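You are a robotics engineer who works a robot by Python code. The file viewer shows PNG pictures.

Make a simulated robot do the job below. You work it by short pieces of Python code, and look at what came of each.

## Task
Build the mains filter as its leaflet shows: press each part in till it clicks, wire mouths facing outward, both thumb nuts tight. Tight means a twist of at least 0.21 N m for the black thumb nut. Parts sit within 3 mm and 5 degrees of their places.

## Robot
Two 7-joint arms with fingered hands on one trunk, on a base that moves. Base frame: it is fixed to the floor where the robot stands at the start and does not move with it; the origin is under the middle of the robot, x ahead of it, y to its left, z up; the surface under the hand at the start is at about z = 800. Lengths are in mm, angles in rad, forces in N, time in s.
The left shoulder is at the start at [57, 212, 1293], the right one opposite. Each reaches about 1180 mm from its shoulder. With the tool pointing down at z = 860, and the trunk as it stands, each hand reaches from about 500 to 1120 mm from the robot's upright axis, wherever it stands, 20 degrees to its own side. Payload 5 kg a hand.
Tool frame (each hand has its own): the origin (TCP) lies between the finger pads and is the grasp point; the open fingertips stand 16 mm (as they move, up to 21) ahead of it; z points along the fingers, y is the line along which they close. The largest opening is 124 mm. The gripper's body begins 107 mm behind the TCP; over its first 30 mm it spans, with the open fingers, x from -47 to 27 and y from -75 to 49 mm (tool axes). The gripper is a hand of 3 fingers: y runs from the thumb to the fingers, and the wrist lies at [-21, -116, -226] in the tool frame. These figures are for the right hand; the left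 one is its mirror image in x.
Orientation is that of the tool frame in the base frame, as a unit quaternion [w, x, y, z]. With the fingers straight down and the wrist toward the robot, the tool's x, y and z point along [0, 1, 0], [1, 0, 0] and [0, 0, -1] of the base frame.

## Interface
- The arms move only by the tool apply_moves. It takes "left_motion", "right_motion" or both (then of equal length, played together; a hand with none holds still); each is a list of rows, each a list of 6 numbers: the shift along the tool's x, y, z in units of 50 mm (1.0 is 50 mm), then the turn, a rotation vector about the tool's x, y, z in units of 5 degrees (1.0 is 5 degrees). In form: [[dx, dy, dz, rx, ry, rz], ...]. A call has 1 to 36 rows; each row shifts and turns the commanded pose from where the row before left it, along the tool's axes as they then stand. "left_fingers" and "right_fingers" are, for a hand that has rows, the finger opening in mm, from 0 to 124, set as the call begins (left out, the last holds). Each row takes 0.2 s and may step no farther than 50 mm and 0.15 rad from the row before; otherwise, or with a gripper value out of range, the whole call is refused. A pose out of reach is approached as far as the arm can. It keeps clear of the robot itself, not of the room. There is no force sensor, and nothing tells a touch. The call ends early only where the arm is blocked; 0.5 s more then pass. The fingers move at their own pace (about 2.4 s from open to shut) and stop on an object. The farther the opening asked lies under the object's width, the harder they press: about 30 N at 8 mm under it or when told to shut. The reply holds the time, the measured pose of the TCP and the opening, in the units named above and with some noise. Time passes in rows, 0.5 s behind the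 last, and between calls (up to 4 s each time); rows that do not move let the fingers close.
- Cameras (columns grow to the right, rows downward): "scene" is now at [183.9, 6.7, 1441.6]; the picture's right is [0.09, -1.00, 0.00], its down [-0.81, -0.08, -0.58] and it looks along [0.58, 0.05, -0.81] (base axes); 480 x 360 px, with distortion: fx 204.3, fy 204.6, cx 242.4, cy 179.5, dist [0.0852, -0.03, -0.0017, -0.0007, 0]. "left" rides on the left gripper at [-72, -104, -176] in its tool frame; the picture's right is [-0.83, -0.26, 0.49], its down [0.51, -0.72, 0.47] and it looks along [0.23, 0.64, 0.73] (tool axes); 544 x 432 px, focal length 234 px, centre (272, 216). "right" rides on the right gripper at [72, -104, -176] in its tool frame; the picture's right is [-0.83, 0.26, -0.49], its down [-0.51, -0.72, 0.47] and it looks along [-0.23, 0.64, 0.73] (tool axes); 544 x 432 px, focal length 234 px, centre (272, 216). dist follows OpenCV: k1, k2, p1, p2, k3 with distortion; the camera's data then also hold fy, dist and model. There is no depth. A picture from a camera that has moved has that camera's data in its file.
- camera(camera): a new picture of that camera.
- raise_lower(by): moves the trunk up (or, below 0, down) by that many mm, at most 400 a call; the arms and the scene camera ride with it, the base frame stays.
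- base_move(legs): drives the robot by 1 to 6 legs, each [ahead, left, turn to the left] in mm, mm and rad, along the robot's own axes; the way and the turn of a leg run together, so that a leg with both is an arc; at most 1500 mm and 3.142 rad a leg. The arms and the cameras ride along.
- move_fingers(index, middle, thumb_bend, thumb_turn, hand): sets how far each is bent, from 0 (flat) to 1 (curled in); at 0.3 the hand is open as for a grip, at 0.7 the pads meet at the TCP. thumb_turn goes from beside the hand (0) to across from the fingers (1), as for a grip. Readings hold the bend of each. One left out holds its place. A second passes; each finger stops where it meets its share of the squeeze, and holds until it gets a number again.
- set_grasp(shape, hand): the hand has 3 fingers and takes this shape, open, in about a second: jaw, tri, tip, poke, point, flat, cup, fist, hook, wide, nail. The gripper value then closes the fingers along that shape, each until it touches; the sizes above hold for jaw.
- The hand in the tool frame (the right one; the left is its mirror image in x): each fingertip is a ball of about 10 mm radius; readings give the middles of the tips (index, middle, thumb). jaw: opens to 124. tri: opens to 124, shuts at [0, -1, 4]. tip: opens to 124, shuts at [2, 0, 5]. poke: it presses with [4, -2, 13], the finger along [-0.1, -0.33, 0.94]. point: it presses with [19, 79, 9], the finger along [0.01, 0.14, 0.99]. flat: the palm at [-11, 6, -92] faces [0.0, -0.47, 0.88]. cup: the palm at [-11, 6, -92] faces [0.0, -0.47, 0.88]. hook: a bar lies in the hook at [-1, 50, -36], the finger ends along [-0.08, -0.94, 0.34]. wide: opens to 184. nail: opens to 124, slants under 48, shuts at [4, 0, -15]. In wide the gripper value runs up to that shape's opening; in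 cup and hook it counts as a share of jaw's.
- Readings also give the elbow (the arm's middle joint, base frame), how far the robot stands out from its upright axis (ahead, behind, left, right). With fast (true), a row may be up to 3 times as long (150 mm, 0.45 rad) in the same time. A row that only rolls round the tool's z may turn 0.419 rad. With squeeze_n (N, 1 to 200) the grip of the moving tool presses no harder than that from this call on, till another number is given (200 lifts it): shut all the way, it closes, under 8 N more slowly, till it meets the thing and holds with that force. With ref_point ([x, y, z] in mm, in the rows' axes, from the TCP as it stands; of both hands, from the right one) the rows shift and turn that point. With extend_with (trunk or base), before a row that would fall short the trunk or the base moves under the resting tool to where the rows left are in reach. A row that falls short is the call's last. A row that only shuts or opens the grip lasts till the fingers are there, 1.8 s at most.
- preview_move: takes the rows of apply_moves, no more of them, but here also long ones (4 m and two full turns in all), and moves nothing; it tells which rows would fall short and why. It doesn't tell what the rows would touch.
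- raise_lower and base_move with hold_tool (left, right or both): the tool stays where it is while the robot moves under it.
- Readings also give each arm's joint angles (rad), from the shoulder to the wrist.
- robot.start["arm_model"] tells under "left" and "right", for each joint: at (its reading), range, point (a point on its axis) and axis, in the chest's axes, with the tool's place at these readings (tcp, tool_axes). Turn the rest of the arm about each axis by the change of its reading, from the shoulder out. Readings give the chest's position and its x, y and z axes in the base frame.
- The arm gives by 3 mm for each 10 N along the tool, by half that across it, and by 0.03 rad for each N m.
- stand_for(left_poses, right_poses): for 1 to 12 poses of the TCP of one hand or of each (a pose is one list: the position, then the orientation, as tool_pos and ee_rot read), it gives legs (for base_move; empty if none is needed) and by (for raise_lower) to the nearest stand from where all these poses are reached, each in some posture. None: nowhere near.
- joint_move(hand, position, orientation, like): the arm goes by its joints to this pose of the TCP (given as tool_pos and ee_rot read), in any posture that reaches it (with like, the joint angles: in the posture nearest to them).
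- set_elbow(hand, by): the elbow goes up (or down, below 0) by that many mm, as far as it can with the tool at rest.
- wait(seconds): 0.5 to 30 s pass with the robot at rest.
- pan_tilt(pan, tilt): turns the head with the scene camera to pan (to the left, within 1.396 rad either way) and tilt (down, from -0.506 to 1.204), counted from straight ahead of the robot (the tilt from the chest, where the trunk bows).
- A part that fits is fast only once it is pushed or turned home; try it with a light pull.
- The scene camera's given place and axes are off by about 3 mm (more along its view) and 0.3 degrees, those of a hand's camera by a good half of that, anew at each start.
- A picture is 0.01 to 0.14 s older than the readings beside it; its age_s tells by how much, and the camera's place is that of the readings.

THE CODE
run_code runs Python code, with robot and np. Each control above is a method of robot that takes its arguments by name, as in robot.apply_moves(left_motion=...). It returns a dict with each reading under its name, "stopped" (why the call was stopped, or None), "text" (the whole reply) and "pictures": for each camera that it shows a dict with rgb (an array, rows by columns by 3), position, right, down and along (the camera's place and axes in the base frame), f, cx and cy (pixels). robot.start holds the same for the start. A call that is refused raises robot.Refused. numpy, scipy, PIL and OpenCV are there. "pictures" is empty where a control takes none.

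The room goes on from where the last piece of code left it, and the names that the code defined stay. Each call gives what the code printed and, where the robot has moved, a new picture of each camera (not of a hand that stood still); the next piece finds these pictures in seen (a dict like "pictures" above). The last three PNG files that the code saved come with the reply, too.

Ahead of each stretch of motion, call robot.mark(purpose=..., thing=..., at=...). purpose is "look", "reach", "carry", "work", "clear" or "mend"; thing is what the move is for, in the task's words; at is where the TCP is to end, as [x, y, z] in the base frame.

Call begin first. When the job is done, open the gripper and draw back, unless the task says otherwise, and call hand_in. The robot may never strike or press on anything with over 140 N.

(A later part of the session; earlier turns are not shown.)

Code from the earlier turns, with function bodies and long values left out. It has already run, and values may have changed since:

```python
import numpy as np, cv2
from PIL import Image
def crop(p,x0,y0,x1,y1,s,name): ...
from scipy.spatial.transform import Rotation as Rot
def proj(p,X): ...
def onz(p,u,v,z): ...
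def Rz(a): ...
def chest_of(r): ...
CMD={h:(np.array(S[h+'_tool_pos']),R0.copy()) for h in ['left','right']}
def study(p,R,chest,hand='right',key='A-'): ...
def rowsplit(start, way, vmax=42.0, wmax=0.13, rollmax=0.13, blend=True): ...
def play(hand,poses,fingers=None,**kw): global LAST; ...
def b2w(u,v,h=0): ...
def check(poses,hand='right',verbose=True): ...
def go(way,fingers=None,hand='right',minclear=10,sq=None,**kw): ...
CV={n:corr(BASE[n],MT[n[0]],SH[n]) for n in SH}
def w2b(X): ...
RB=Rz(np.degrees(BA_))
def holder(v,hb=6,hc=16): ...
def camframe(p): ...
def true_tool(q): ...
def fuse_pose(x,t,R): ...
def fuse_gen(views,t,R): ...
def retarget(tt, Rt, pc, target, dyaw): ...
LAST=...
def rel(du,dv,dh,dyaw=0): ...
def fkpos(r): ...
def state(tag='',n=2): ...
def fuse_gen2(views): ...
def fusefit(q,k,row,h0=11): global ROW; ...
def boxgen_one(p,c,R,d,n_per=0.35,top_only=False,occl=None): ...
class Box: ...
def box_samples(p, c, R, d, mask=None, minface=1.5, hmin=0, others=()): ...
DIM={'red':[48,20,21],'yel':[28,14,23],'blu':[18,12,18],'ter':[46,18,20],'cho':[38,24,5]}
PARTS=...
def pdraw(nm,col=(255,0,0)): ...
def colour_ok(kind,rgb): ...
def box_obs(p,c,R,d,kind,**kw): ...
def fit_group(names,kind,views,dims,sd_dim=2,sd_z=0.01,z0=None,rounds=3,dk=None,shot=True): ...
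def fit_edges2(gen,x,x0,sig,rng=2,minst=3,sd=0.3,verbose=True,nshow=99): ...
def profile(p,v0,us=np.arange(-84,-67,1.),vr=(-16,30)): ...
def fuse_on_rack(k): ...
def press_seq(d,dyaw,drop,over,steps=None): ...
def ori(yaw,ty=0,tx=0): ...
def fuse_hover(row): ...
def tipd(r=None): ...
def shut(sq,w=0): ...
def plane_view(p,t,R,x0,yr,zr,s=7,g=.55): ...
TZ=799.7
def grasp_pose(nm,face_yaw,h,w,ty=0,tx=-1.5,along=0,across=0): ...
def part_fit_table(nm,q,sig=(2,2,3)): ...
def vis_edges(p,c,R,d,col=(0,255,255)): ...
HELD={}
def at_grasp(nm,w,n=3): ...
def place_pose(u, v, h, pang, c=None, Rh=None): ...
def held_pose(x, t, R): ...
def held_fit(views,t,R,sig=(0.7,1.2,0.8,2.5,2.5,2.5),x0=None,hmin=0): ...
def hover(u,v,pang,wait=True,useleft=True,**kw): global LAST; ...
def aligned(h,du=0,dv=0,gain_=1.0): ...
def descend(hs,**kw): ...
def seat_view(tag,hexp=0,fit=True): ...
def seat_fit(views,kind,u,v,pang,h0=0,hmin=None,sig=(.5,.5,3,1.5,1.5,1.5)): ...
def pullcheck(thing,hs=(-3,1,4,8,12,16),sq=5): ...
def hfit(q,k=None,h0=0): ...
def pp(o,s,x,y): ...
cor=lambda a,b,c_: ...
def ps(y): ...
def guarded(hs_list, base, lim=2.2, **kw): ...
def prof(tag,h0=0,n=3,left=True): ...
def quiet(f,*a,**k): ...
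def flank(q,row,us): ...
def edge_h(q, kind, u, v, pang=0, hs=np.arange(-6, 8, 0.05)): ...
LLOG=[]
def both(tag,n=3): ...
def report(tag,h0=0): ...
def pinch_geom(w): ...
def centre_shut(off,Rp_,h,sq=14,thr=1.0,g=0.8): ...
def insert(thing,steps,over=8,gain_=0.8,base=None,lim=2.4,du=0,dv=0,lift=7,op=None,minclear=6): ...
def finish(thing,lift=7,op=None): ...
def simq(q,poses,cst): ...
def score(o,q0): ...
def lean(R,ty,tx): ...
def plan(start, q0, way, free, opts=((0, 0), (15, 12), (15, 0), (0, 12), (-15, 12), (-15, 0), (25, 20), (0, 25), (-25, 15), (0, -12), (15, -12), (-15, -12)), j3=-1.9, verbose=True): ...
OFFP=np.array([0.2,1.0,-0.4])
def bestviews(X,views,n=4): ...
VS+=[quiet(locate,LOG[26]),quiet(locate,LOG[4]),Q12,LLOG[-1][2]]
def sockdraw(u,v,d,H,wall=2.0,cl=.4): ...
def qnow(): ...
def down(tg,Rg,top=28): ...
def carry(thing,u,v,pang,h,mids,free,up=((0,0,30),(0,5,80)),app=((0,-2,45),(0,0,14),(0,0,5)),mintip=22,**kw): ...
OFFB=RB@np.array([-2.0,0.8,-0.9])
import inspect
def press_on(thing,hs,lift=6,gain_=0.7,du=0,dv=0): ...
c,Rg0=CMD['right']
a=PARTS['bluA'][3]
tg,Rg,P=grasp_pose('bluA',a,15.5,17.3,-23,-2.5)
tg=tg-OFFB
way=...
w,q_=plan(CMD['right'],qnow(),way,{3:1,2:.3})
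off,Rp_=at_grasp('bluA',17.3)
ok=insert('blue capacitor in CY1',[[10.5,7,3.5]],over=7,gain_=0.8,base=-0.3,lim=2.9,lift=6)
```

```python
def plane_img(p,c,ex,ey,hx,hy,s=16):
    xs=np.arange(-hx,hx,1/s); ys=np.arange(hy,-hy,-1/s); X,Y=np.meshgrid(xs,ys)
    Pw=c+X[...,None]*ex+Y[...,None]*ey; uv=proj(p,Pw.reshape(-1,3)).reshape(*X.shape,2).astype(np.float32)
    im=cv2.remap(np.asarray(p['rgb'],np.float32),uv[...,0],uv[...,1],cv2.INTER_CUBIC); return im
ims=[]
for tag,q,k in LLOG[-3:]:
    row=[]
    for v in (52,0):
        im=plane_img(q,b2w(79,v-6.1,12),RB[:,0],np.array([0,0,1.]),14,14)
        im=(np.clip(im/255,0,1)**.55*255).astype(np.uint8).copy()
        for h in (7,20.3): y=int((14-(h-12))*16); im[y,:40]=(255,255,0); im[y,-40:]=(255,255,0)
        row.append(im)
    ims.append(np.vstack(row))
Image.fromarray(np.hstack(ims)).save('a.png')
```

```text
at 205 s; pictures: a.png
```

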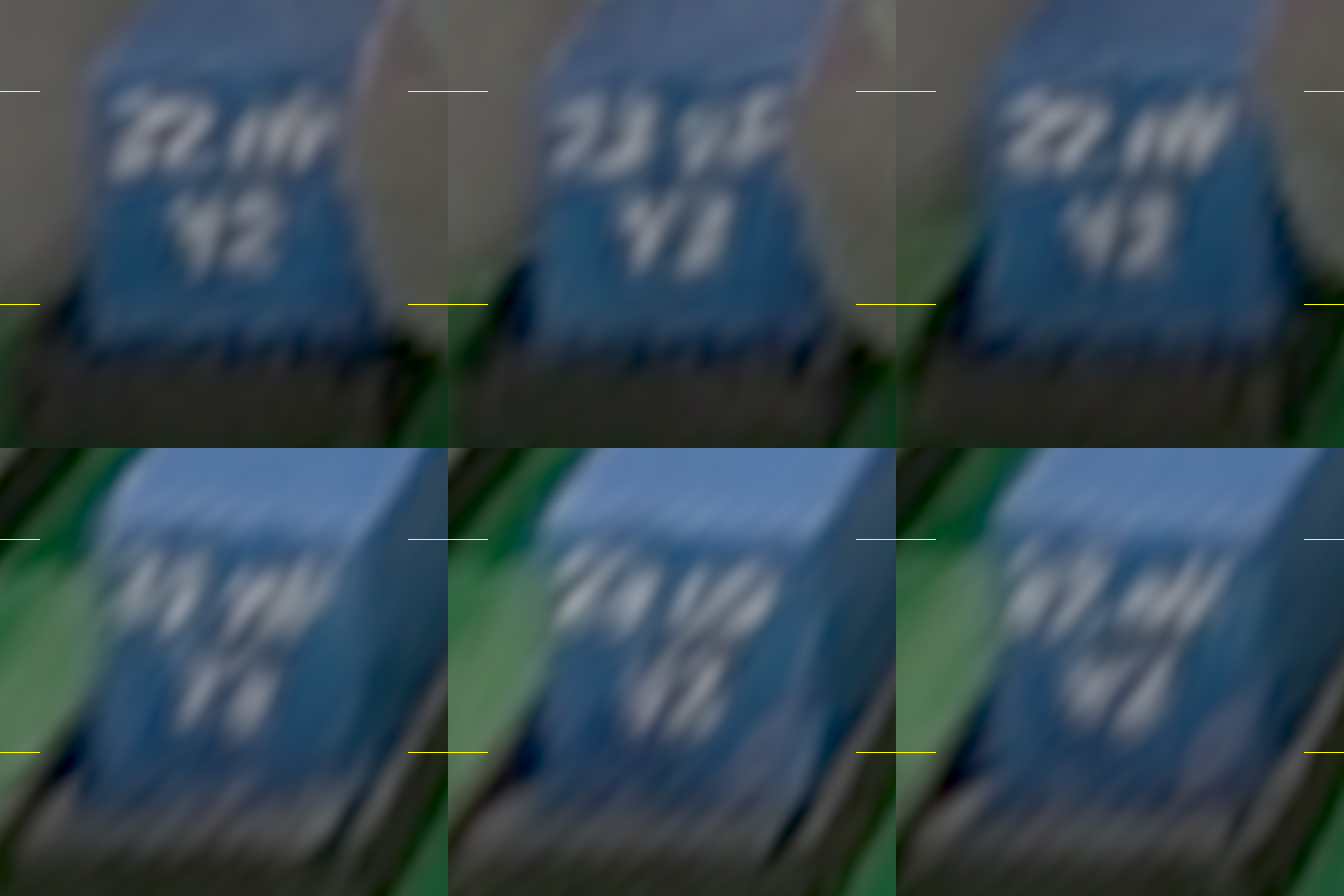

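```python
PARTS['bluA'][0]='done'
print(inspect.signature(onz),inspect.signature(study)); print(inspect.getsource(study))
s=seen['scene']
for uv in [(331,186),(375,198),(331,177),(384,186)]: print(uv,np.round(onz(s,uv,800)),np.round(onz(s,uv,850)))
crop(s,(270,130,400,260),7) if False else None
im=Image.fromarray(s['rgb'][120:270,230:420]).resize((190*6,150*6),Image.BICUBIC); im.save('a.png')
```

```text
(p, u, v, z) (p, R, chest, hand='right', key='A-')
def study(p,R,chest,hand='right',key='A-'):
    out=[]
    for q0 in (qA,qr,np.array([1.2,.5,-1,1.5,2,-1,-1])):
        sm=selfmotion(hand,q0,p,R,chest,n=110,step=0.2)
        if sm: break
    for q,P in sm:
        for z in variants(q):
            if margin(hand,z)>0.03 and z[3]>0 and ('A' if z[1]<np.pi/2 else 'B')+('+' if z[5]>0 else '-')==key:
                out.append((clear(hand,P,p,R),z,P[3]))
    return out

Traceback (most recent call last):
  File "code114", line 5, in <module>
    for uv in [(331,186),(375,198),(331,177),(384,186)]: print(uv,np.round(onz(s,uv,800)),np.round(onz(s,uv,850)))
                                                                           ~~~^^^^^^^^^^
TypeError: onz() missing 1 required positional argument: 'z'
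at 205 s; pictures: none, as the robot has not moved
```

```python
s=seen['scene']
for uv in [(331,186),(375,198),(331,177),(384,186)]: print(uv,np.round(onz(s,*uv,800)),np.round(onz(s,*uv,850)))
im=Image.fromarray(s['rgb'][120:270,230:420]).resize((190*6,150*6),Image.BICUBIC); im.save('a.png')
c,Rg0=CMD['right']; cst=chest_of(LAST)
def trial(nm,yaw,ty,u,v,pang,h=19,w=15.4,q0=None,start=None,pre=None,mid=None,tx=-2.5,free1={},free2={}):
    k_,x,y,a=PARTS[nm]; tg,Rg,P=grasp_pose(nm,yaw,h,w,ty,tx); tg=tg-OFFP
    w1,q1=plan(start,q0,pre(tg,Rg)+down(tg,Rg,top=40),free1,verbose=False); o1=simq(q0,rowsplit(start,w1),cst)
    cc=np.array([x,y,TZ]); cH=Rg.T@(cc-tg-OFFP); RH=Rg.T@Rz(a); T=place_pose(u,v,0,pang,cH,RH)
    way2=[(tg+[0,0,30],Rg),(tg+[0,3,80],Rg)]+mid(tg,Rg,T)+[(T[0]+[0,-2,62],T[1]),(T[0]+[0,0,25],T[1]),T]
    w2,q2=plan((tg,Rg),q1,way2,free2,verbose=False); o2=simq(q1,rowsplit((tg,Rg),w2),cst)
    print(nm,'yaw',yaw,'ty',ty,'| reach',len(o1),np.round(score(o1,q0),2),'end clear %.0f'%o1[-1][0],q1.round(1),'| carry',len(o2),np.round(score(o2,q1),2),'end clear %.0f'%o2[-1][0],q2.round(1),all(a[3] for a in o1+o2))
    return T,q2
def slerp(Ra,Rb,f): return Ra@Rot.from_rotvec(Rot.from_matrix(Ra.T@Rb).as_rotvec()*f).as_matrix()
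for (u,v) in ((-24,52),(-24,0),(-24,-52)):
  print(u,v)
  for ty in (0,10,20):
    trial('yelC',92.7,ty,u,v,180+180,q0=qnow(),start=CMD['right'],pre=lambda tg,Rg:[(c+[0,0,20],Rg0),(c+[-6,-4,70],Rg0),(np.array([865,-170,915.]),slerp(Rg0,Rg,.6))],mid=lambda tg,Rg,T:[(np.array([850,-130,920.]),slerp(Rg,T[1],.6))],free1={2:1},free2={2:1})
```

```text
(331, 186) [ 848. -370.  800.] [ 808. -355.  850.]
(375, 198) [ 839. -534.  800.] [ 800. -508.  850.]
(331, 177) [ 895. -367.  800.] [ 852. -352.  850.]
(384, 186) [ 910. -571.  800.] [ 866. -542.  850.]
-24 52
yelC yaw 92.7 ty 0 | reach 10 [85.3  0.8  0.1  0.6] end clear 85 [ 1.4  0.9 -1.8  1.5  2.  -0.6 -1.1] | carry 16 [80.9  0.5  0.3  0.5] end clear 81 [ 1.6  0.2 -1.9  1.4  0.6 -1.   1.6] True
yelC yaw 92.7 ty 10 | reach 10 [77.9  0.7  0.1  0.6] end clear 78 [ 1.4  0.8 -1.7  1.4  2.2 -0.8 -1.1] | carry 15 [88.7  0.4  0.3  0.5] end clear 92 [ 1.6  0.3 -2.   1.5  0.6 -0.8  1.7] True
yelC yaw 92.7 ty 20 | reach 10 [43.6  0.6  0.1  0.6] end clear 44 [ 1.4  0.8 -1.7  1.2  2.3 -1.  -1.1] | carry 16 [53.5  0.4  0.3  0.5] end clear 78 [ 1.5  0.4 -1.9  1.5  0.5 -0.7  1.7] True
-24 0
yelC yaw 92.7 ty 0 | reach 10 [85.3  0.8  0.1  0.6] end clear 85 [ 1.4  0.9 -1.8  1.5  2.  -0.6 -1.1] | carry 15 [35.7  0.5  0.3  0.5] end clear 36 [ 1.6  0.3 -1.9  1.6  0.6 -1.1  1.7] True
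yelC yaw 92.7 ty 10 | reach 10 [77.9  0.7  0.1  0.6] end clear 78 [ 1.4  0.8 -1.7  1.4  2.2 -0.8 -1.1] | carry 16 [47.1  0.4  0.3  0.6] end clear 49 [ 1.5  0.4 -1.9  1.6  0.5 -0.9  1.7] True
yelC yaw 92.7 ty 20 | reach 10 [43.6  0.6  0.1  0.6] end clear 44 [ 1.4  0.8 -1.7  1.2  2.3 -1.  -1.1] | carry 16 [53.5  0.4  0.3  0.5] end clear 65 [ 1.5  0.4 -1.9  1.6  0.4 -0.8  1.8] True
-24 -52
yelC yaw 92.7 ty 0 | reach 10 [85.3  0.8  0.1  0.6] end clear 85 [ 1.4  0.9 -1.8  1.5  2.  -0.6 -1.1] | carry 15 [-12.2   0.5   0.3   0.5] end clear -11 [ 1.6  0.3 -2.   1.7  0.5 -1.2  1.7] True
yelC yaw 92.7 ty 10 | reach 10 [77.9  0.7  0.1  0.6] end clear 78 [ 1.4  0.8 -1.7  1.4  2.2 -0.8 -1.1] | carry 16 [-0.9  0.4  0.3  0.6] end clear 2 [ 1.5  0.4 -1.9  1.7  0.4 -1.   1.8] True
yelC yaw 92.7 ty 20 | reach 10 [43.6  0.6  0.1  0.6] end clear 44 [ 1.4  0.8 -1.7  1.2  2.3 -1.  -1.1] | carry 16 [23.   0.4  0.3  0.5] end clear 28 [ 1.5  0.5 -1.9  1.8  0.4 -0.8  1.9] True
at 205 s; pictures: a.png
```

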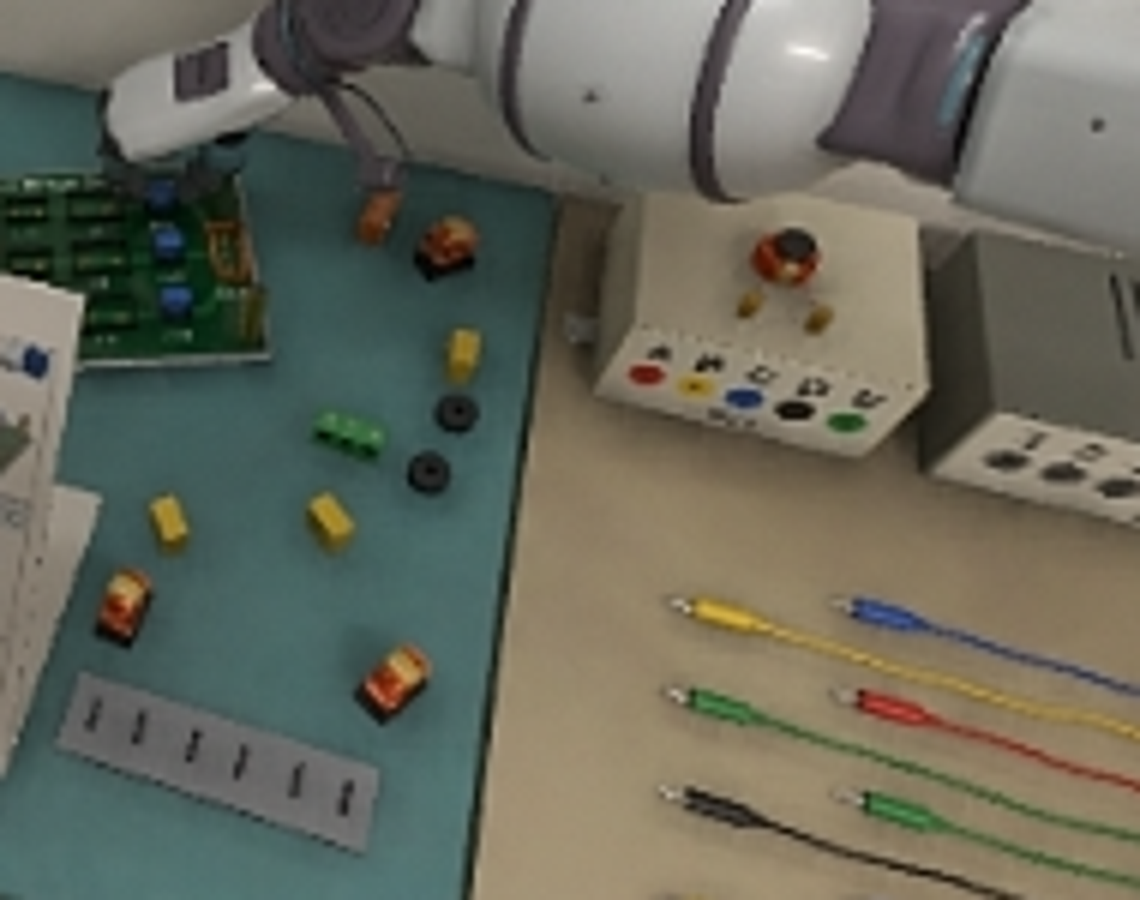

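```python
tg,Rg,P=grasp_pose('yelC',92.7,18,15.4,0,-2.5); tg=tg-OFFP
way=[(c+[0,0,6],Rg0),(c+[0,0,20],Rg0),(c+[-6,-4,70],Rg0),(np.array([865,-170,915.]),slerp(Rg0,Rg,.7))]+down(tg,Rg,top=45)
robot.mark(purpose='reach',thing='first yellow capacitor',at=tg.tolist())
r=go(way,fingers=25,sq=12)
off,Rp_=at_grasp('yelC',15.4)
```

```text
clear min 78 at row 0/10 sphere 8; joint margin 0.78; end q [1.45, 0.9, -1.78, 1.54, 2.03, -0.61, -1.06] elbow [ 593. -680. 1248.]
t=207.4 stopped=None
 right pos [840.8, -263.7, 822.4] gap 22.7 shape tip tips [[1.7, 22.3, 5.9], [-12.2, -3.6, -57.4], [-0.2, -25.1, 4.1]]
   q [1.459, 0.902, -1.794, 1.543, 2.04, -0.607, -1.063] elbow [593.5, -680.8, 1251.0]
   err ([-0.95, -0.62, 0.27], [0.14, -0.05, -0.16]) clear 85 chest [157.3, -193.9, 1363.6]
locate right 10 labels, shot [ 0.5  0.9 -0.  -0.1 -0.2 -2.2] rms px 0.11
fit [840.25, -262.7, 4.65] 
   sd [0.09, 0.08, 0.47] n 48 med px 0.14
pinch middle in the part frame [ 0.1  0.2 19. ] true-cmd [0.  1.2 0.6] tips 47.5
at 207 s; pictures: scene, right, a.png
```

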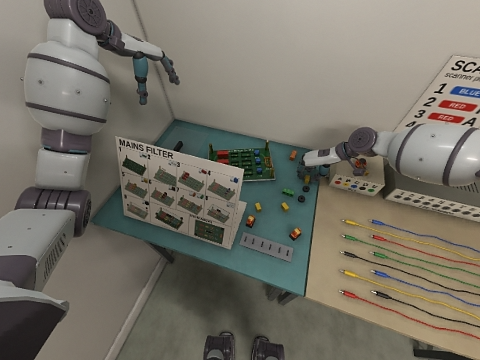

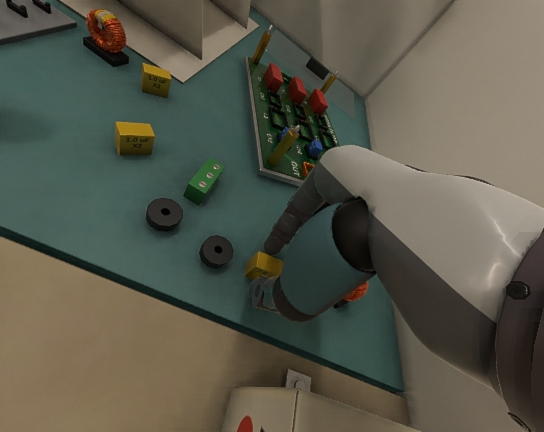

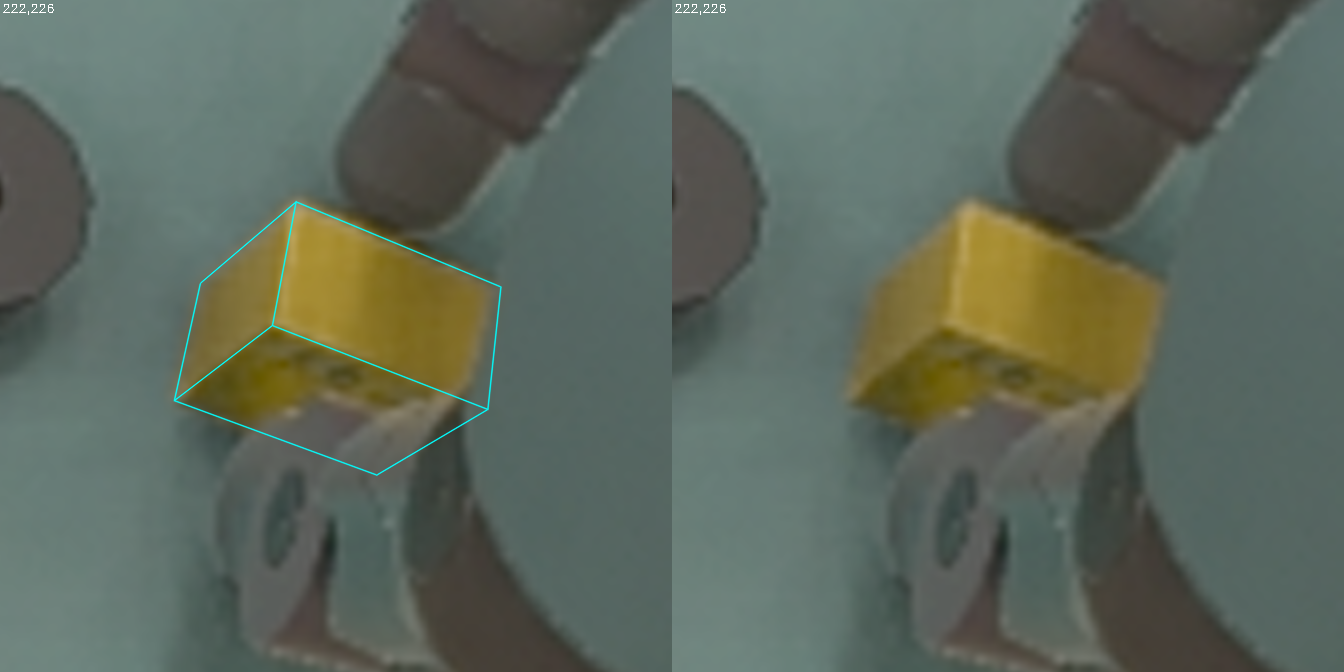

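```python
CV['yelC']=HELD['q']
r=centre_shut(off,Rp_,18.5,sq=12,thr=1.0)
T=place_pose(-24,52,11.5,0); Rg=CMD['right'][1]
q,k=carry('first yellow capacitor',-24,52,0,11.5,[(np.array([860,-120,922.]),slerp(Rg,T[1],.55))],{2:1,3:.3},up=((0,0,25),(0,8,80)),app=((-2,-14,60),(0,0,22),(0,0,6)))
```

```text
shut [30.4 29.9 29.9] gap 7.7 [[3.2, 13.0, 6.0], [0.5, -16.7, 4.5]] t 209.6
lean (0, 12) clear 82 margin 0.46 maxstep 0.32 min|j6| 0.52 [1.63, 0.22, -2.0, 1.44, 0.68, -1.01, 1.66] ok True
clear min 82 at row 14/15 sphere 8; joint margin 0.46; end q [1.63, 0.22, -2.0, 1.44, 0.68, -1.01, 1.66] elbow [ 693. -369. 1274.]
t=213.1 stopped=None
 right pos [876.9, 68.9, 848.9] gap 6.8 shape tip tips [[3.2, 13.0, 6.0], [-11.9, -2.7, -71.0], [0.9, -17.2, 3.7]]
   q [1.592, 0.229, -1.948, 1.438, 0.654, -1.033, 1.623] elbow [689.3, -374.6, 1260.8]
   err ([-2.45, 0.53, 0.51], [0.08, -0.1, -0.03]) clear 79 chest [156.8, -194.0, 1363.0]
locate right 10 labels, shot [-1.5  2.2 -0.4  2.1  0.1  0.8] rms px 0.09
 cmd h 35.4 vis-cmd(uvh) [-3.47, -1.34, -0.13] fk-cmd [-1.82, -2.0, -0.18] gap 6.8 [[3.2, 13.0, 6.0], [0.9, -17.2, 3.7]]
locate left 9 labels, shot [ 0.5  0.4  0.   0.7 -1.3  1.7] rms px 0.05
fit [-0.86, 0.21, 1.35, 0.07, -0.83, -1.77] 
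   sd [0.22, 0.26, 0.51, 0.57, 0.46, 0.6] n 69 med px 0.24
foot [-2.15, -1.87, 13.63] tilt u,v,yaw [0.18, -0.6, -1.73]
at 214 s; pictures: scene, right, a.png
```

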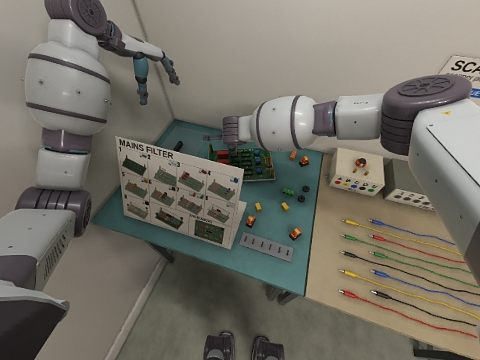

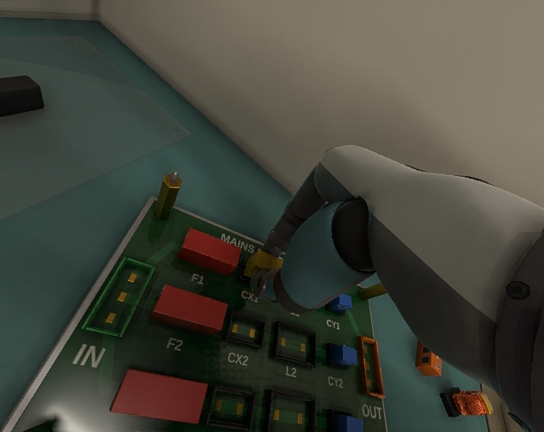

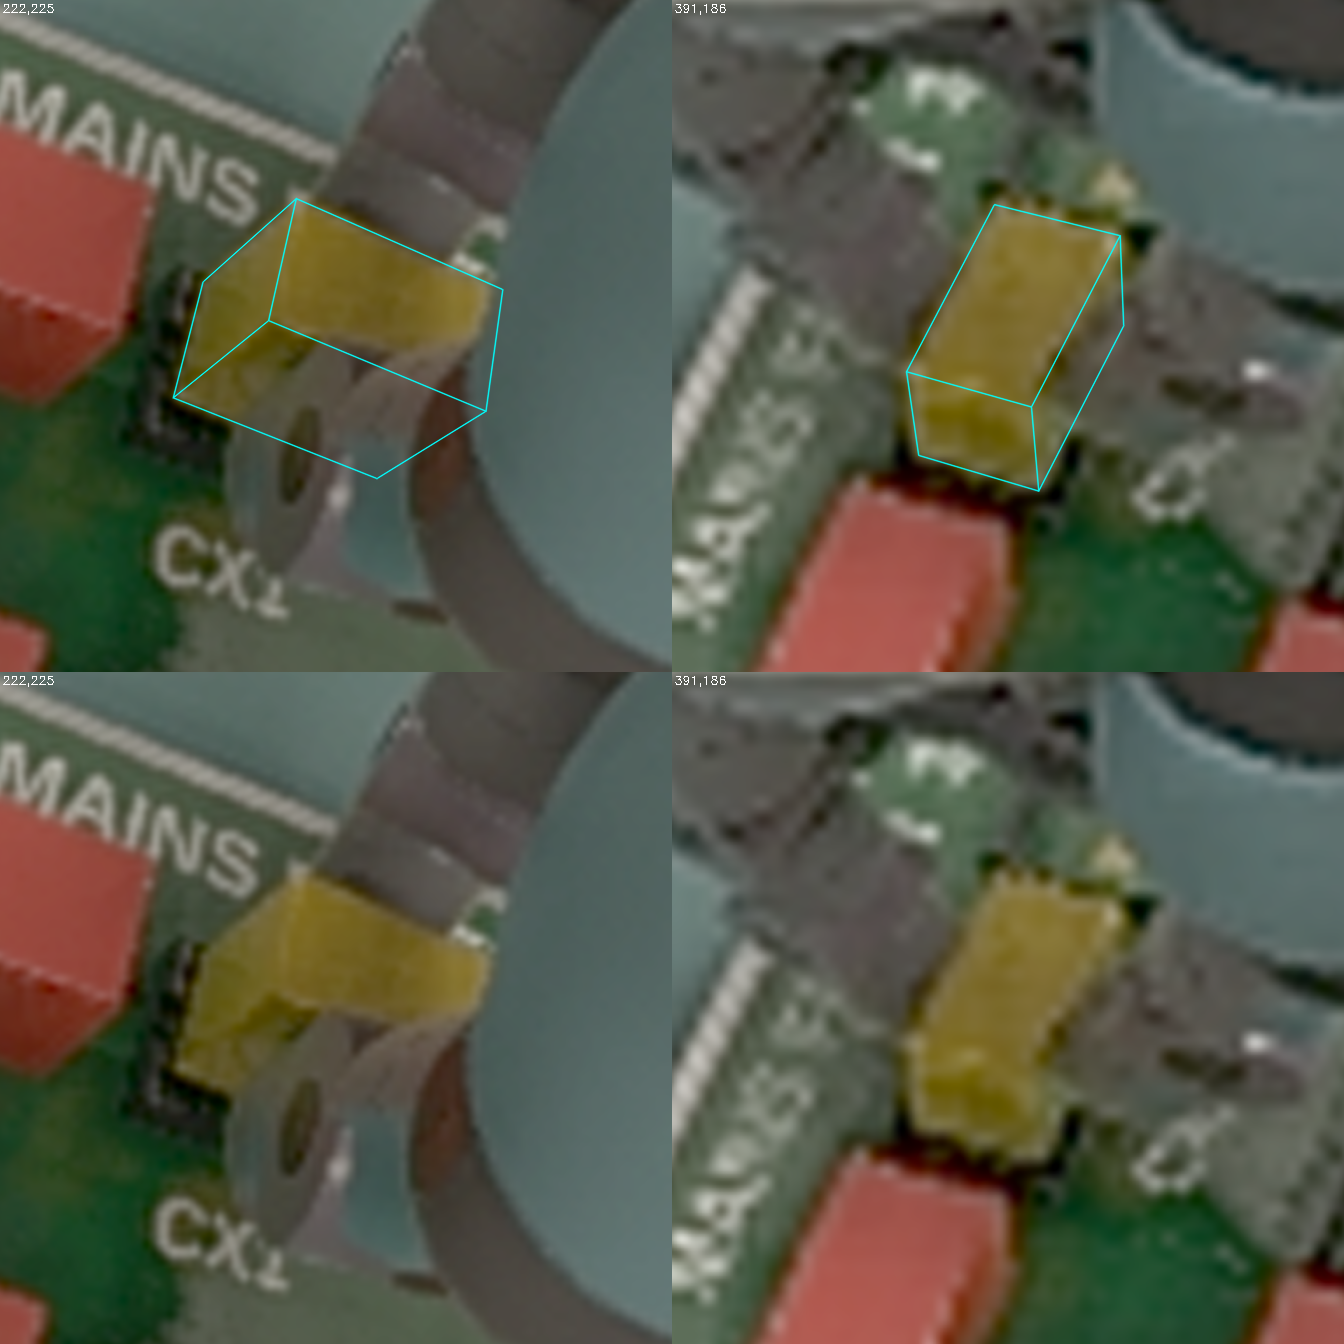

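```python
def insert2(thing,pre=(11,9.5),mouth=(6.5,3.5),over=7,gain_=0.8,lim=3.0,lift=6,g=0.7,base=-0.2):
    HELD['cmd']=CMD['right']; b0=(HELD['t']-CMD['right'][0])[2]; du=dv=0
    if check([aligned(h,gain_=gain_) for h in list(pre)+list(mouth)+[-over]])<6: raise RuntimeError('too close')
    robot.mark(purpose='work',thing='press in the '+thing,at=aligned(0,gain_=gain_)[0].tolist())
    if pre:
        play('right',[aligned(h,gain_=gain_) for h in pre]); q,t,R=state('above'); e=w2b(held_pose(HELD['x'],t,R)[0])-[*HELD['uv'],0]
        print('   foot by hand',e.round(2)); du,dv=-g*e[0],-g*e[1]
    HELD['duv']=(du,dv); kw=dict(gain_=gain_,du=du,dv=dv)
    ok,q=guarded([list(mouth)],base,lim=lim,**kw)
    if not ok: return False
    z=b0-base
    play('right',[aligned(h+z,**kw) for h in ((mouth[-1]-z)/2-1,-over/2,-over)]); q,k,x=report('pressed',0)
    if abs(x[2])>1.8: print('NOT HOME'); return False
    return finish(thing,lift)
print(insert2('yellow capacitor in CX1'))
```

```text
clear min 79 at row 4/5 sphere 6; joint margin 0.61; end q [1.57, 0.23, -1.96, 1.4, 0.64, -0.98, 1.6] elbow [ 686. -375. 1247.]
locate right 10 labels, shot [-0.4  1.7 -0.8  1.5  0.1  1.5] rms px 0.13
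above cmd h 31.2 vis-cmd(uvh) [-2.64, -0.27, 0.15] fk-cmd [-1.51, -0.63, 0.21] gap 6.8 [[3.2, 13.0, 6.0], [0.9, -17.2, 3.7]]
   foot by hand [0.8 1.1 9.8]
locate right 9 labels, shot [-0.5  1.5  0.4  2.   0.1  1.3] rms px 0.09
h 3.5 cmd h 25.2 vis-cmd(uvh) [-2.97, -0.2, 2.06] fk-cmd [-0.85, -0.06, 2.44] gap 6.7 [[3.2, 13.0, 6.0], [0.0, -18.0, 4.2]]
   lag 2.3 foot by hand [-0.1  0.4  5.7]
locate right 8 labels, shot [-0.4  1.9  2.7  1.5 -0.   0.2] rms px 0.1
pressed cmd h 14.8 vis-cmd(uvh) [-3.41, -0.07, 6.14] fk-cmd [-0.83, 0.32, 7.79] gap 6.8 [[3.2, 13.0, 6.0], [0.0, -18.0, 4.2]]
    free fit [-0.09, -0.41, 0.79, -1.29, -0.8, -0.65] edge h [1.05, 1.35, -0.5]
locate right 8 labels, shot [-0.3  1.9  0.3  1.4  0.   0.3] rms px 0.08
eased cmd h 20.6 vis-cmd(uvh) [-3.36, 0.15, 1.0] fk-cmd [-1.04, -1.35, 0.86] gap 7.4 [[3.9, 13.4, 6.1], [-0.1, -18.1, 3.6]]
locate right 8 labels, shot [-0.2  1.9 -1.4  1.8 -0.1  1.1] rms px 0.08
light pull cmd h 26.6 vis-cmd(uvh) [-3.11, 0.48, -2.08] fk-cmd [-1.12, 0.1, -1.09] gap 9.5 [[3.9, 13.4, 6.1], [-0.5, -19.6, 2.9]]
    free fit [-0.56, -0.08, 0.34, -1.09, 0.53, -0.93] edge h [1.2, 1.35, -0.5]
    hand rose 2.9
True
at 218 s; pictures: scene, right, a.png
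```

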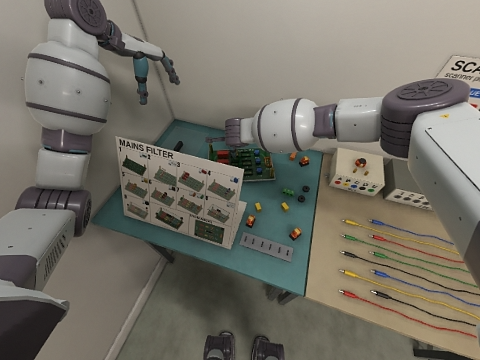

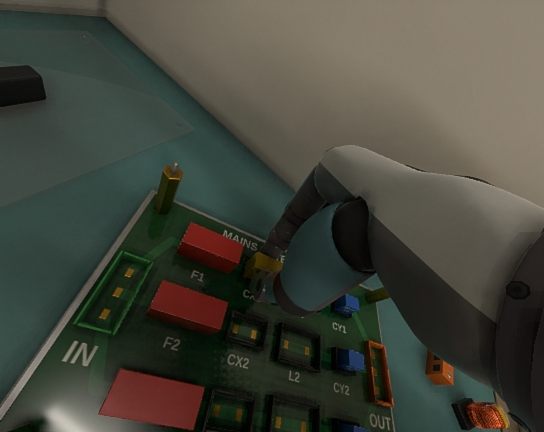

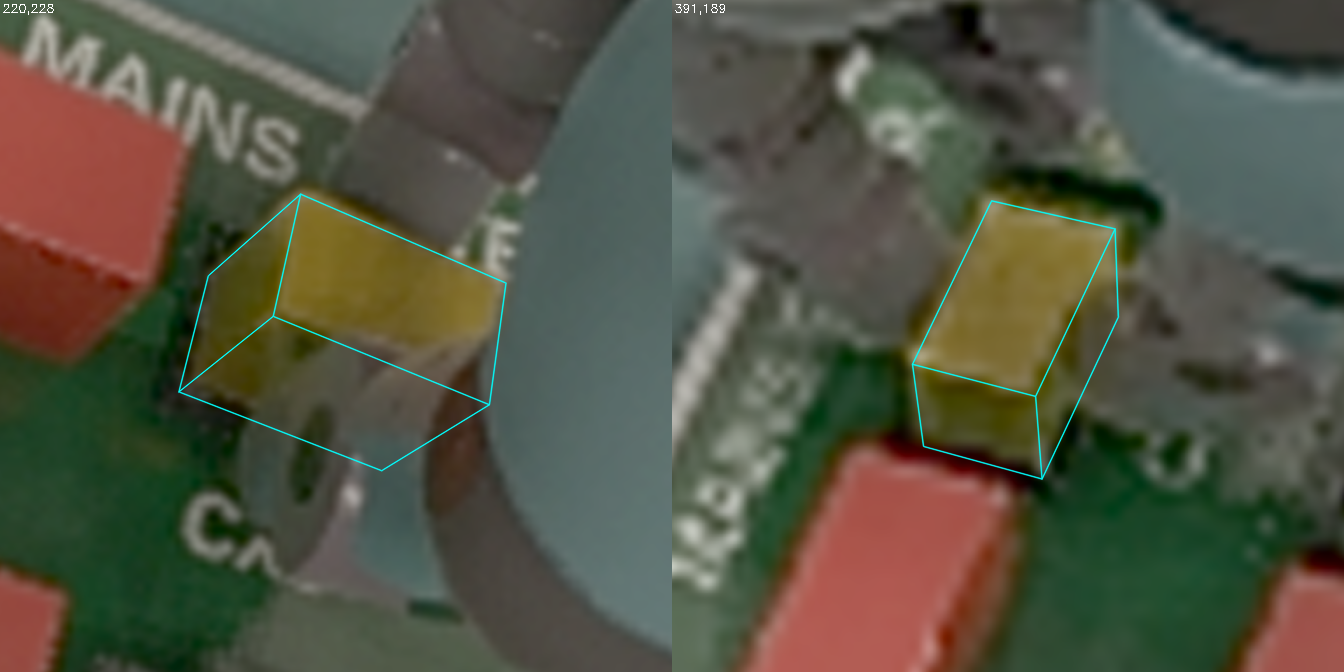

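```python
PARTS['yelC'][0]='done'
c,Rg0=CMD['right']; cst=chest_of(LAST)
print(fit_group(['yelA','yelB'],'yel',[CV['yelC']]+[v for v in VS if False],DIM['yel'],sd_dim=0.05) if False else '')
for nm in ('yelA','yelB'):
    _,x,y,a=PARTS[nm]; cc,R_=part_fit_table(nm,CV['yelC']); print(nm,PARTS[nm][1:],cc)
for (u,v) in ((-24,0),(-24,-52)):
  print(u,v)
  for ty in (0,10,20):
    trial('yelB',-45.1,ty,u,v,180,h=18,q0=qnow(),start=CMD['right'],pre=lambda tg,Rg:[(c+[0,0,20],Rg0),(c+[0,-6,70],Rg0),(np.array([830,-130,915.]),slerp(Rg0,Rg,.3)),(np.array([740,-195,900.]),slerp(Rg0,Rg,.75))],mid=lambda tg,Rg,T:[(np.array([760,-185,915.]),slerp(Rg,T[1],.5)),(np.array([825,-100,920.]),slerp(Rg,T[1],.9))],free1={2:1,3:.6},free2={2:1,3:1})
    trial('yelA',125.4,ty,u,v,0,h=18,q0=qnow(),start=CMD['right'],pre=lambda tg,Rg:[(c+[0,0,20],Rg0),(c+[0,-6,70],Rg0),(np.array([820,-70,920.]),slerp(Rg0,Rg,.45)),(np.array([710,-110,905.]),slerp(Rg0,Rg,.85))],mid=lambda tg,Rg,T:[(np.array([740,-115,920.]),slerp(Rg,T[1],.3)),(np.array([820,-70,925.]),slerp(Rg,T[1],.7))],free1={2:1,3:.6},free2={2:1,3:1})
```

```text
fit [650.15, -102.53, 34.16] 
   sd [0.08, 0.13, 0.55] n 60 med px 0.14
yelA [649.9072084545746, -101.98182680642581, 35.354613120222126] [ 650.1 -102.5  799.7]
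fit [682.19, -199.37, 45.25] 
   sd [0.06, 0.08, 0.39] n 67 med px 0.18
yelB [682.3427530083393, -199.16188946093084, 44.87007816716056] [ 682.2 -199.4  799.7]
-24 0
yelB yaw -45.1 ty 0 | reach 15 [5.1 0.2 0.2 1. ] end clear 5 [ 1.5  0.5 -2.   2.   0.8 -1.8  2.8] | carry 16 [26.8  0.1  0.1  1. ] end clear 36 [ 1.6  0.2 -2.1  1.6  0.6 -1.   1.8] True
yelA yaw 125.4 ty 0 | reach 19 [53.4  0.4  0.2  0.5] end clear 67 [ 1.5  0.7 -2.   1.8  1.9 -0.6 -1.1] | carry 19 [35.7  0.4  0.2  0.5] end clear 36 [ 1.6  0.3 -2.   1.6  0.6 -1.   1.7] True
yelB yaw -45.1 ty 10 | reach 15 [24.8  0.1  0.1  1. ] end clear 37 [ 1.4  0.6 -1.9  2.1  0.6 -1.9  2.8] | carry 17 [24.7  0.1  0.1  0.9] end clear 49 [ 1.5  0.4 -1.9  1.6  0.5 -0.9  1.7] True
yelA yaw 125.4 ty 10 | reach 19 [65.   0.5  0.2  0.7] end clear 77 [ 1.5  0.6 -1.9  1.7  2.  -0.8 -1.1] | carry 20 [46.3  0.5  0.2  0.6] end clear 49 [ 1.5  0.4 -1.8  1.6  0.5 -1.   1.7] True
yelB yaw -45.1 ty 20 | reach 15 [33.4  0.1  0.1  1. ] end clear 39 [ 1.3  0.6 -1.9  2.1  0.3 -1.8  2.8] | carry 16 [37.7  0.1  0.1  0.7] end clear 66 [ 1.5  0.4 -2.   1.6  0.4 -0.7  1.9] True
yelA yaw 125.4 ty 20 | reach 19 [62.8  0.6  0.2  0.7] end clear 63 [ 1.4  0.6 -1.8  1.5  2.1 -1.  -1.1] | carry 20 [60.1  0.6  0.2  0.7] end clear 66 [ 1.4  0.5 -1.8  1.6  0.5 -0.8  1.7] True
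-24 -52
yelB yaw -45.1 ty 0 | reach 15 [5.1 0.2 0.2 1. ] end clear 5 [ 1.5  0.5 -2.   2.   0.8 -1.8  2.8] | carry 16 [-12.3   0.1   0.1   1.1] end clear -11 [ 1.6  0.3 -2.1  1.7  0.6 -1.1  1.8] True
yelA yaw 125.4 ty 0 | reach 19 [53.4  0.4  0.2  0.5] end clear 67 [ 1.5  0.7 -2.   1.8  1.9 -0.6 -1.1] | carry 19 [-12.2   0.4   0.2   0.5] end clear -11 [ 1.6  0.3 -2.1  1.7  0.5 -1.1  1.8] True
yelB yaw -45.1 ty 10 | reach 15 [24.8  0.1  0.1  1. ] end clear 37 [ 1.4  0.6 -1.9  2.1  0.6 -1.9  2.8] | carry 16 [-0.8  0.1  0.1  1. ] end clear 3 [ 1.5  0.4 -2.   1.7  0.5 -1.   1.8] True
yelA yaw 125.4 ty 10 | reach 19 [65.   0.5  0.2  0.7] end clear 77 [ 1.5  0.6 -1.9  1.7  2.  -0.8 -1.1] | carry 20 [-0.8  0.5  0.2  0.6] end clear 3 [ 1.4  0.4 -1.8  1.7  0.4 -1.   1.7] True
yelB yaw -45.1 ty 20 | reach 15 [33.4  0.1  0.1  1. ] end clear 39 [ 1.3  0.6 -1.9  2.1  0.3 -1.8  2.8] | carry 16 [23.2  0.1  0.1  0.8] end clear 29 [ 1.5  0.5 -2.   1.8  0.4 -0.8  2. ] True
yelA yaw 125.4 ty 20 | reach 19 [62.8  0.6  0.2  0.7] end clear 63 [ 1.4  0.6 -1.8  1.5  2.1 -1.  -1.1] | carry 20 [23.3  0.6  0.2  0.7] end clear 29 [ 1.4  0.5 -1.8  1.8  0.4 -0.9  1.8] True
at 218 s; pictures: none, as the robot has not moved
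```

```python
tg,Rg,P=grasp_pose('yelB',-45.0,18,15.4,12,-2.5); tg=tg-OFFP
way=[(c+[0,0,6],Rg0),(c+[0,0,20],Rg0),(c+[0,-6,70],Rg0),(np.array([835,-130,915.]),slerp(Rg0,Rg,.3)),(np.array([740,-200,900.]),slerp(Rg0,Rg,.75))]+down(tg,Rg,top=40)
w,q_=plan(CMD['right'],qnow(),way,{3:1,4:.6})
robot.mark(purpose='reach',thing='second yellow capacitor',at=tg.tolist())
r=go(w,fingers=25,sq=12)
off,Rp_=at_grasp('yelB',15.4)
```

```text
lean (0, 0) clear 26 margin 0.13 maxstep 0.14 min|j6| 0.99 [1.34, 0.61, -1.9, 2.09, 0.51, -1.86, 2.79] ok True
clear min 26 at row 12/15 sphere 13; joint margin 0.13; end q [1.34, 0.61, -1.9, 2.09, 0.51, -1.86, 2.79] elbow [ 633. -559. 1176.]
t=221.8 stopped=None
 right pos [682.0, -201.7, 820.1] gap 25.1 shape tip tips [[1.5, 21.8, 4.6], [-12.4, -4.0, -57.4], [0.3, -22.8, 4.2]]
   q [1.342, 0.607, -1.899, 2.084, 0.508, -1.85, 2.787] elbow [633.1, -560.6, 1174.5]
   err ([1.15, 0.36, -1.65], [0.05, -0.14, 0.11]) clear 39 chest [158.0, -193.4, 1364.0]
locate right 2 labels, shot [ 0.1  0.6 -0.2 -0.2  0.3  1.9] rms px 0.1
fit [682.72, -199.62, 45.42] 
   sd [0.09, 0.11, 0.51] n 35 med px 0.22
pinch middle in the part frame [ 0.9  0.1 17.1] true-cmd [ 1.2  1.2 -1.3] tips 44.6
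at 222 s; pictures: scene, right, a.png
```

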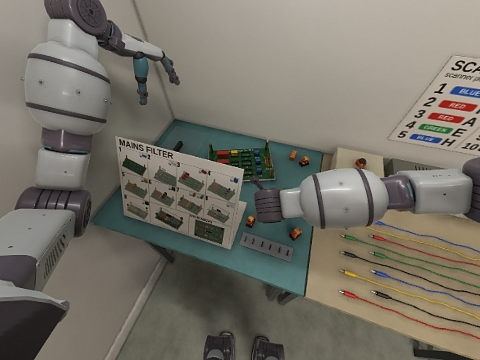

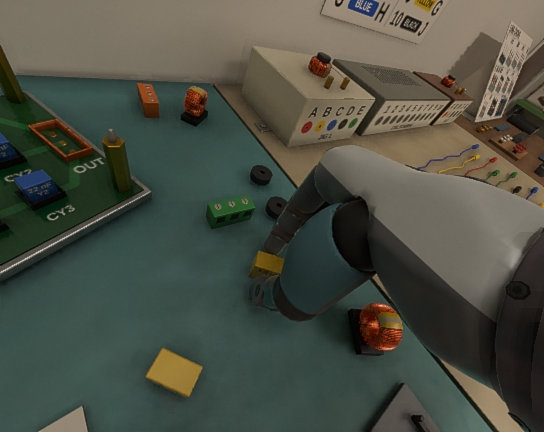

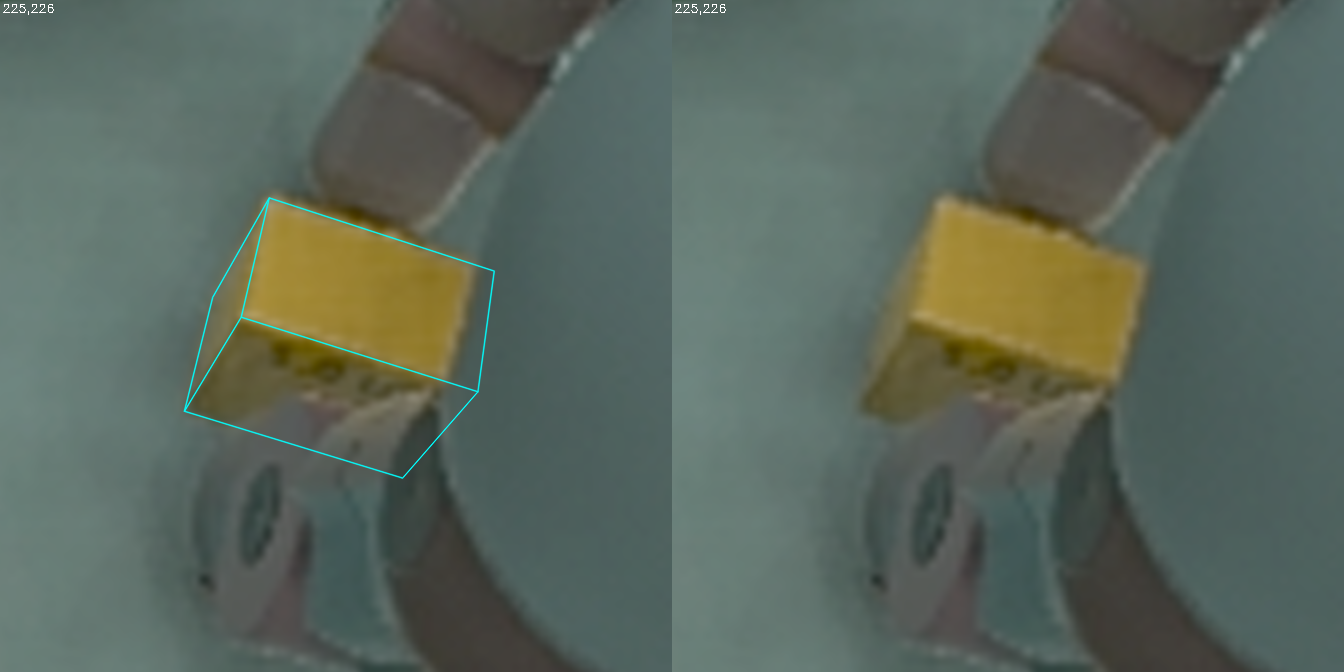

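```python
CV['yelB']=HELD['q']
r=centre_shut(off,Rp_,18,sq=12,thr=1.6)
T=place_pose(-24,0,11.5,180); Rg=CMD['right'][1]
q,k=carry('second yellow capacitor',-24,0,180,11.5,[(np.array([770,-190,915.]),slerp(Rg,T[1],.5)),(np.array([828,-100,920.]),slerp(Rg,T[1],.9))],{2:1,3:1},up=((0,0,25),(15,-4,75)),app=((0,-12,60),(0,0,22),(0,0,6)))
```

```text
shut [30.2 30.8 30.8] gap 12.3 [[2.9, 15.1, 5.0], [0.0, -15.4, 2.0]] t 224.0
lean (0, 0) clear 34 margin 0.10 maxstep 0.13 min|j6| 0.89 [1.57, 0.38, -1.96, 1.63, 0.52, -0.89, 1.8] ok True
clear min 27 at row 1/16 sphere 13; joint margin 0.10; end q [1.57, 0.38, -1.96, 1.63, 0.52, -0.89, 1.8] elbow [ 686. -445. 1252.]
t=227.7 stopped=None
 right pos [831.1, 50.2, 848.6] gap 10.4 shape tip tips [[2.9, 15.1, 5.0], [-12.7, -3.3, -70.6], [0.5, -15.3, 3.9]]
   q [1.569, 0.372, -1.953, 1.621, 0.531, -0.888, 1.792] elbow [682.3, -444.0, 1255.1]
   err ([0.56, 0.66, 2.48], [-0.05, 0.25, 0.02]) clear 49 chest [155.1, -192.6, 1363.3]
locate right 11 labels, shot [-0.   1.5 -0.6  1.1  0.5  0.7] rms px 0.09
 cmd h 33.1 vis-cmd(uvh) [-2.03, 1.21, 0.98] fk-cmd [-2.52, 1.04, 1.67] gap 10.4 [[2.9, 15.1, 5.0], [0.5, -15.3, 3.9]]
locate left 11 labels, shot [-0.9 -0.5 -0.  -0.9  2.2 -0.7] rms px 0.04
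fit [0.42, -1.86, 1.6, -1.37, -0.18, 0.28] 
   sd [0.1, 0.17, 0.32, 0.67, 0.37, 0.52] n 67 med px 0.15
foot [-0.53, 2.69, 14.99] tilt u,v,yaw [1.39, 0.27, 0.23]
at 228 s; pictures: scene, right, a.png
```

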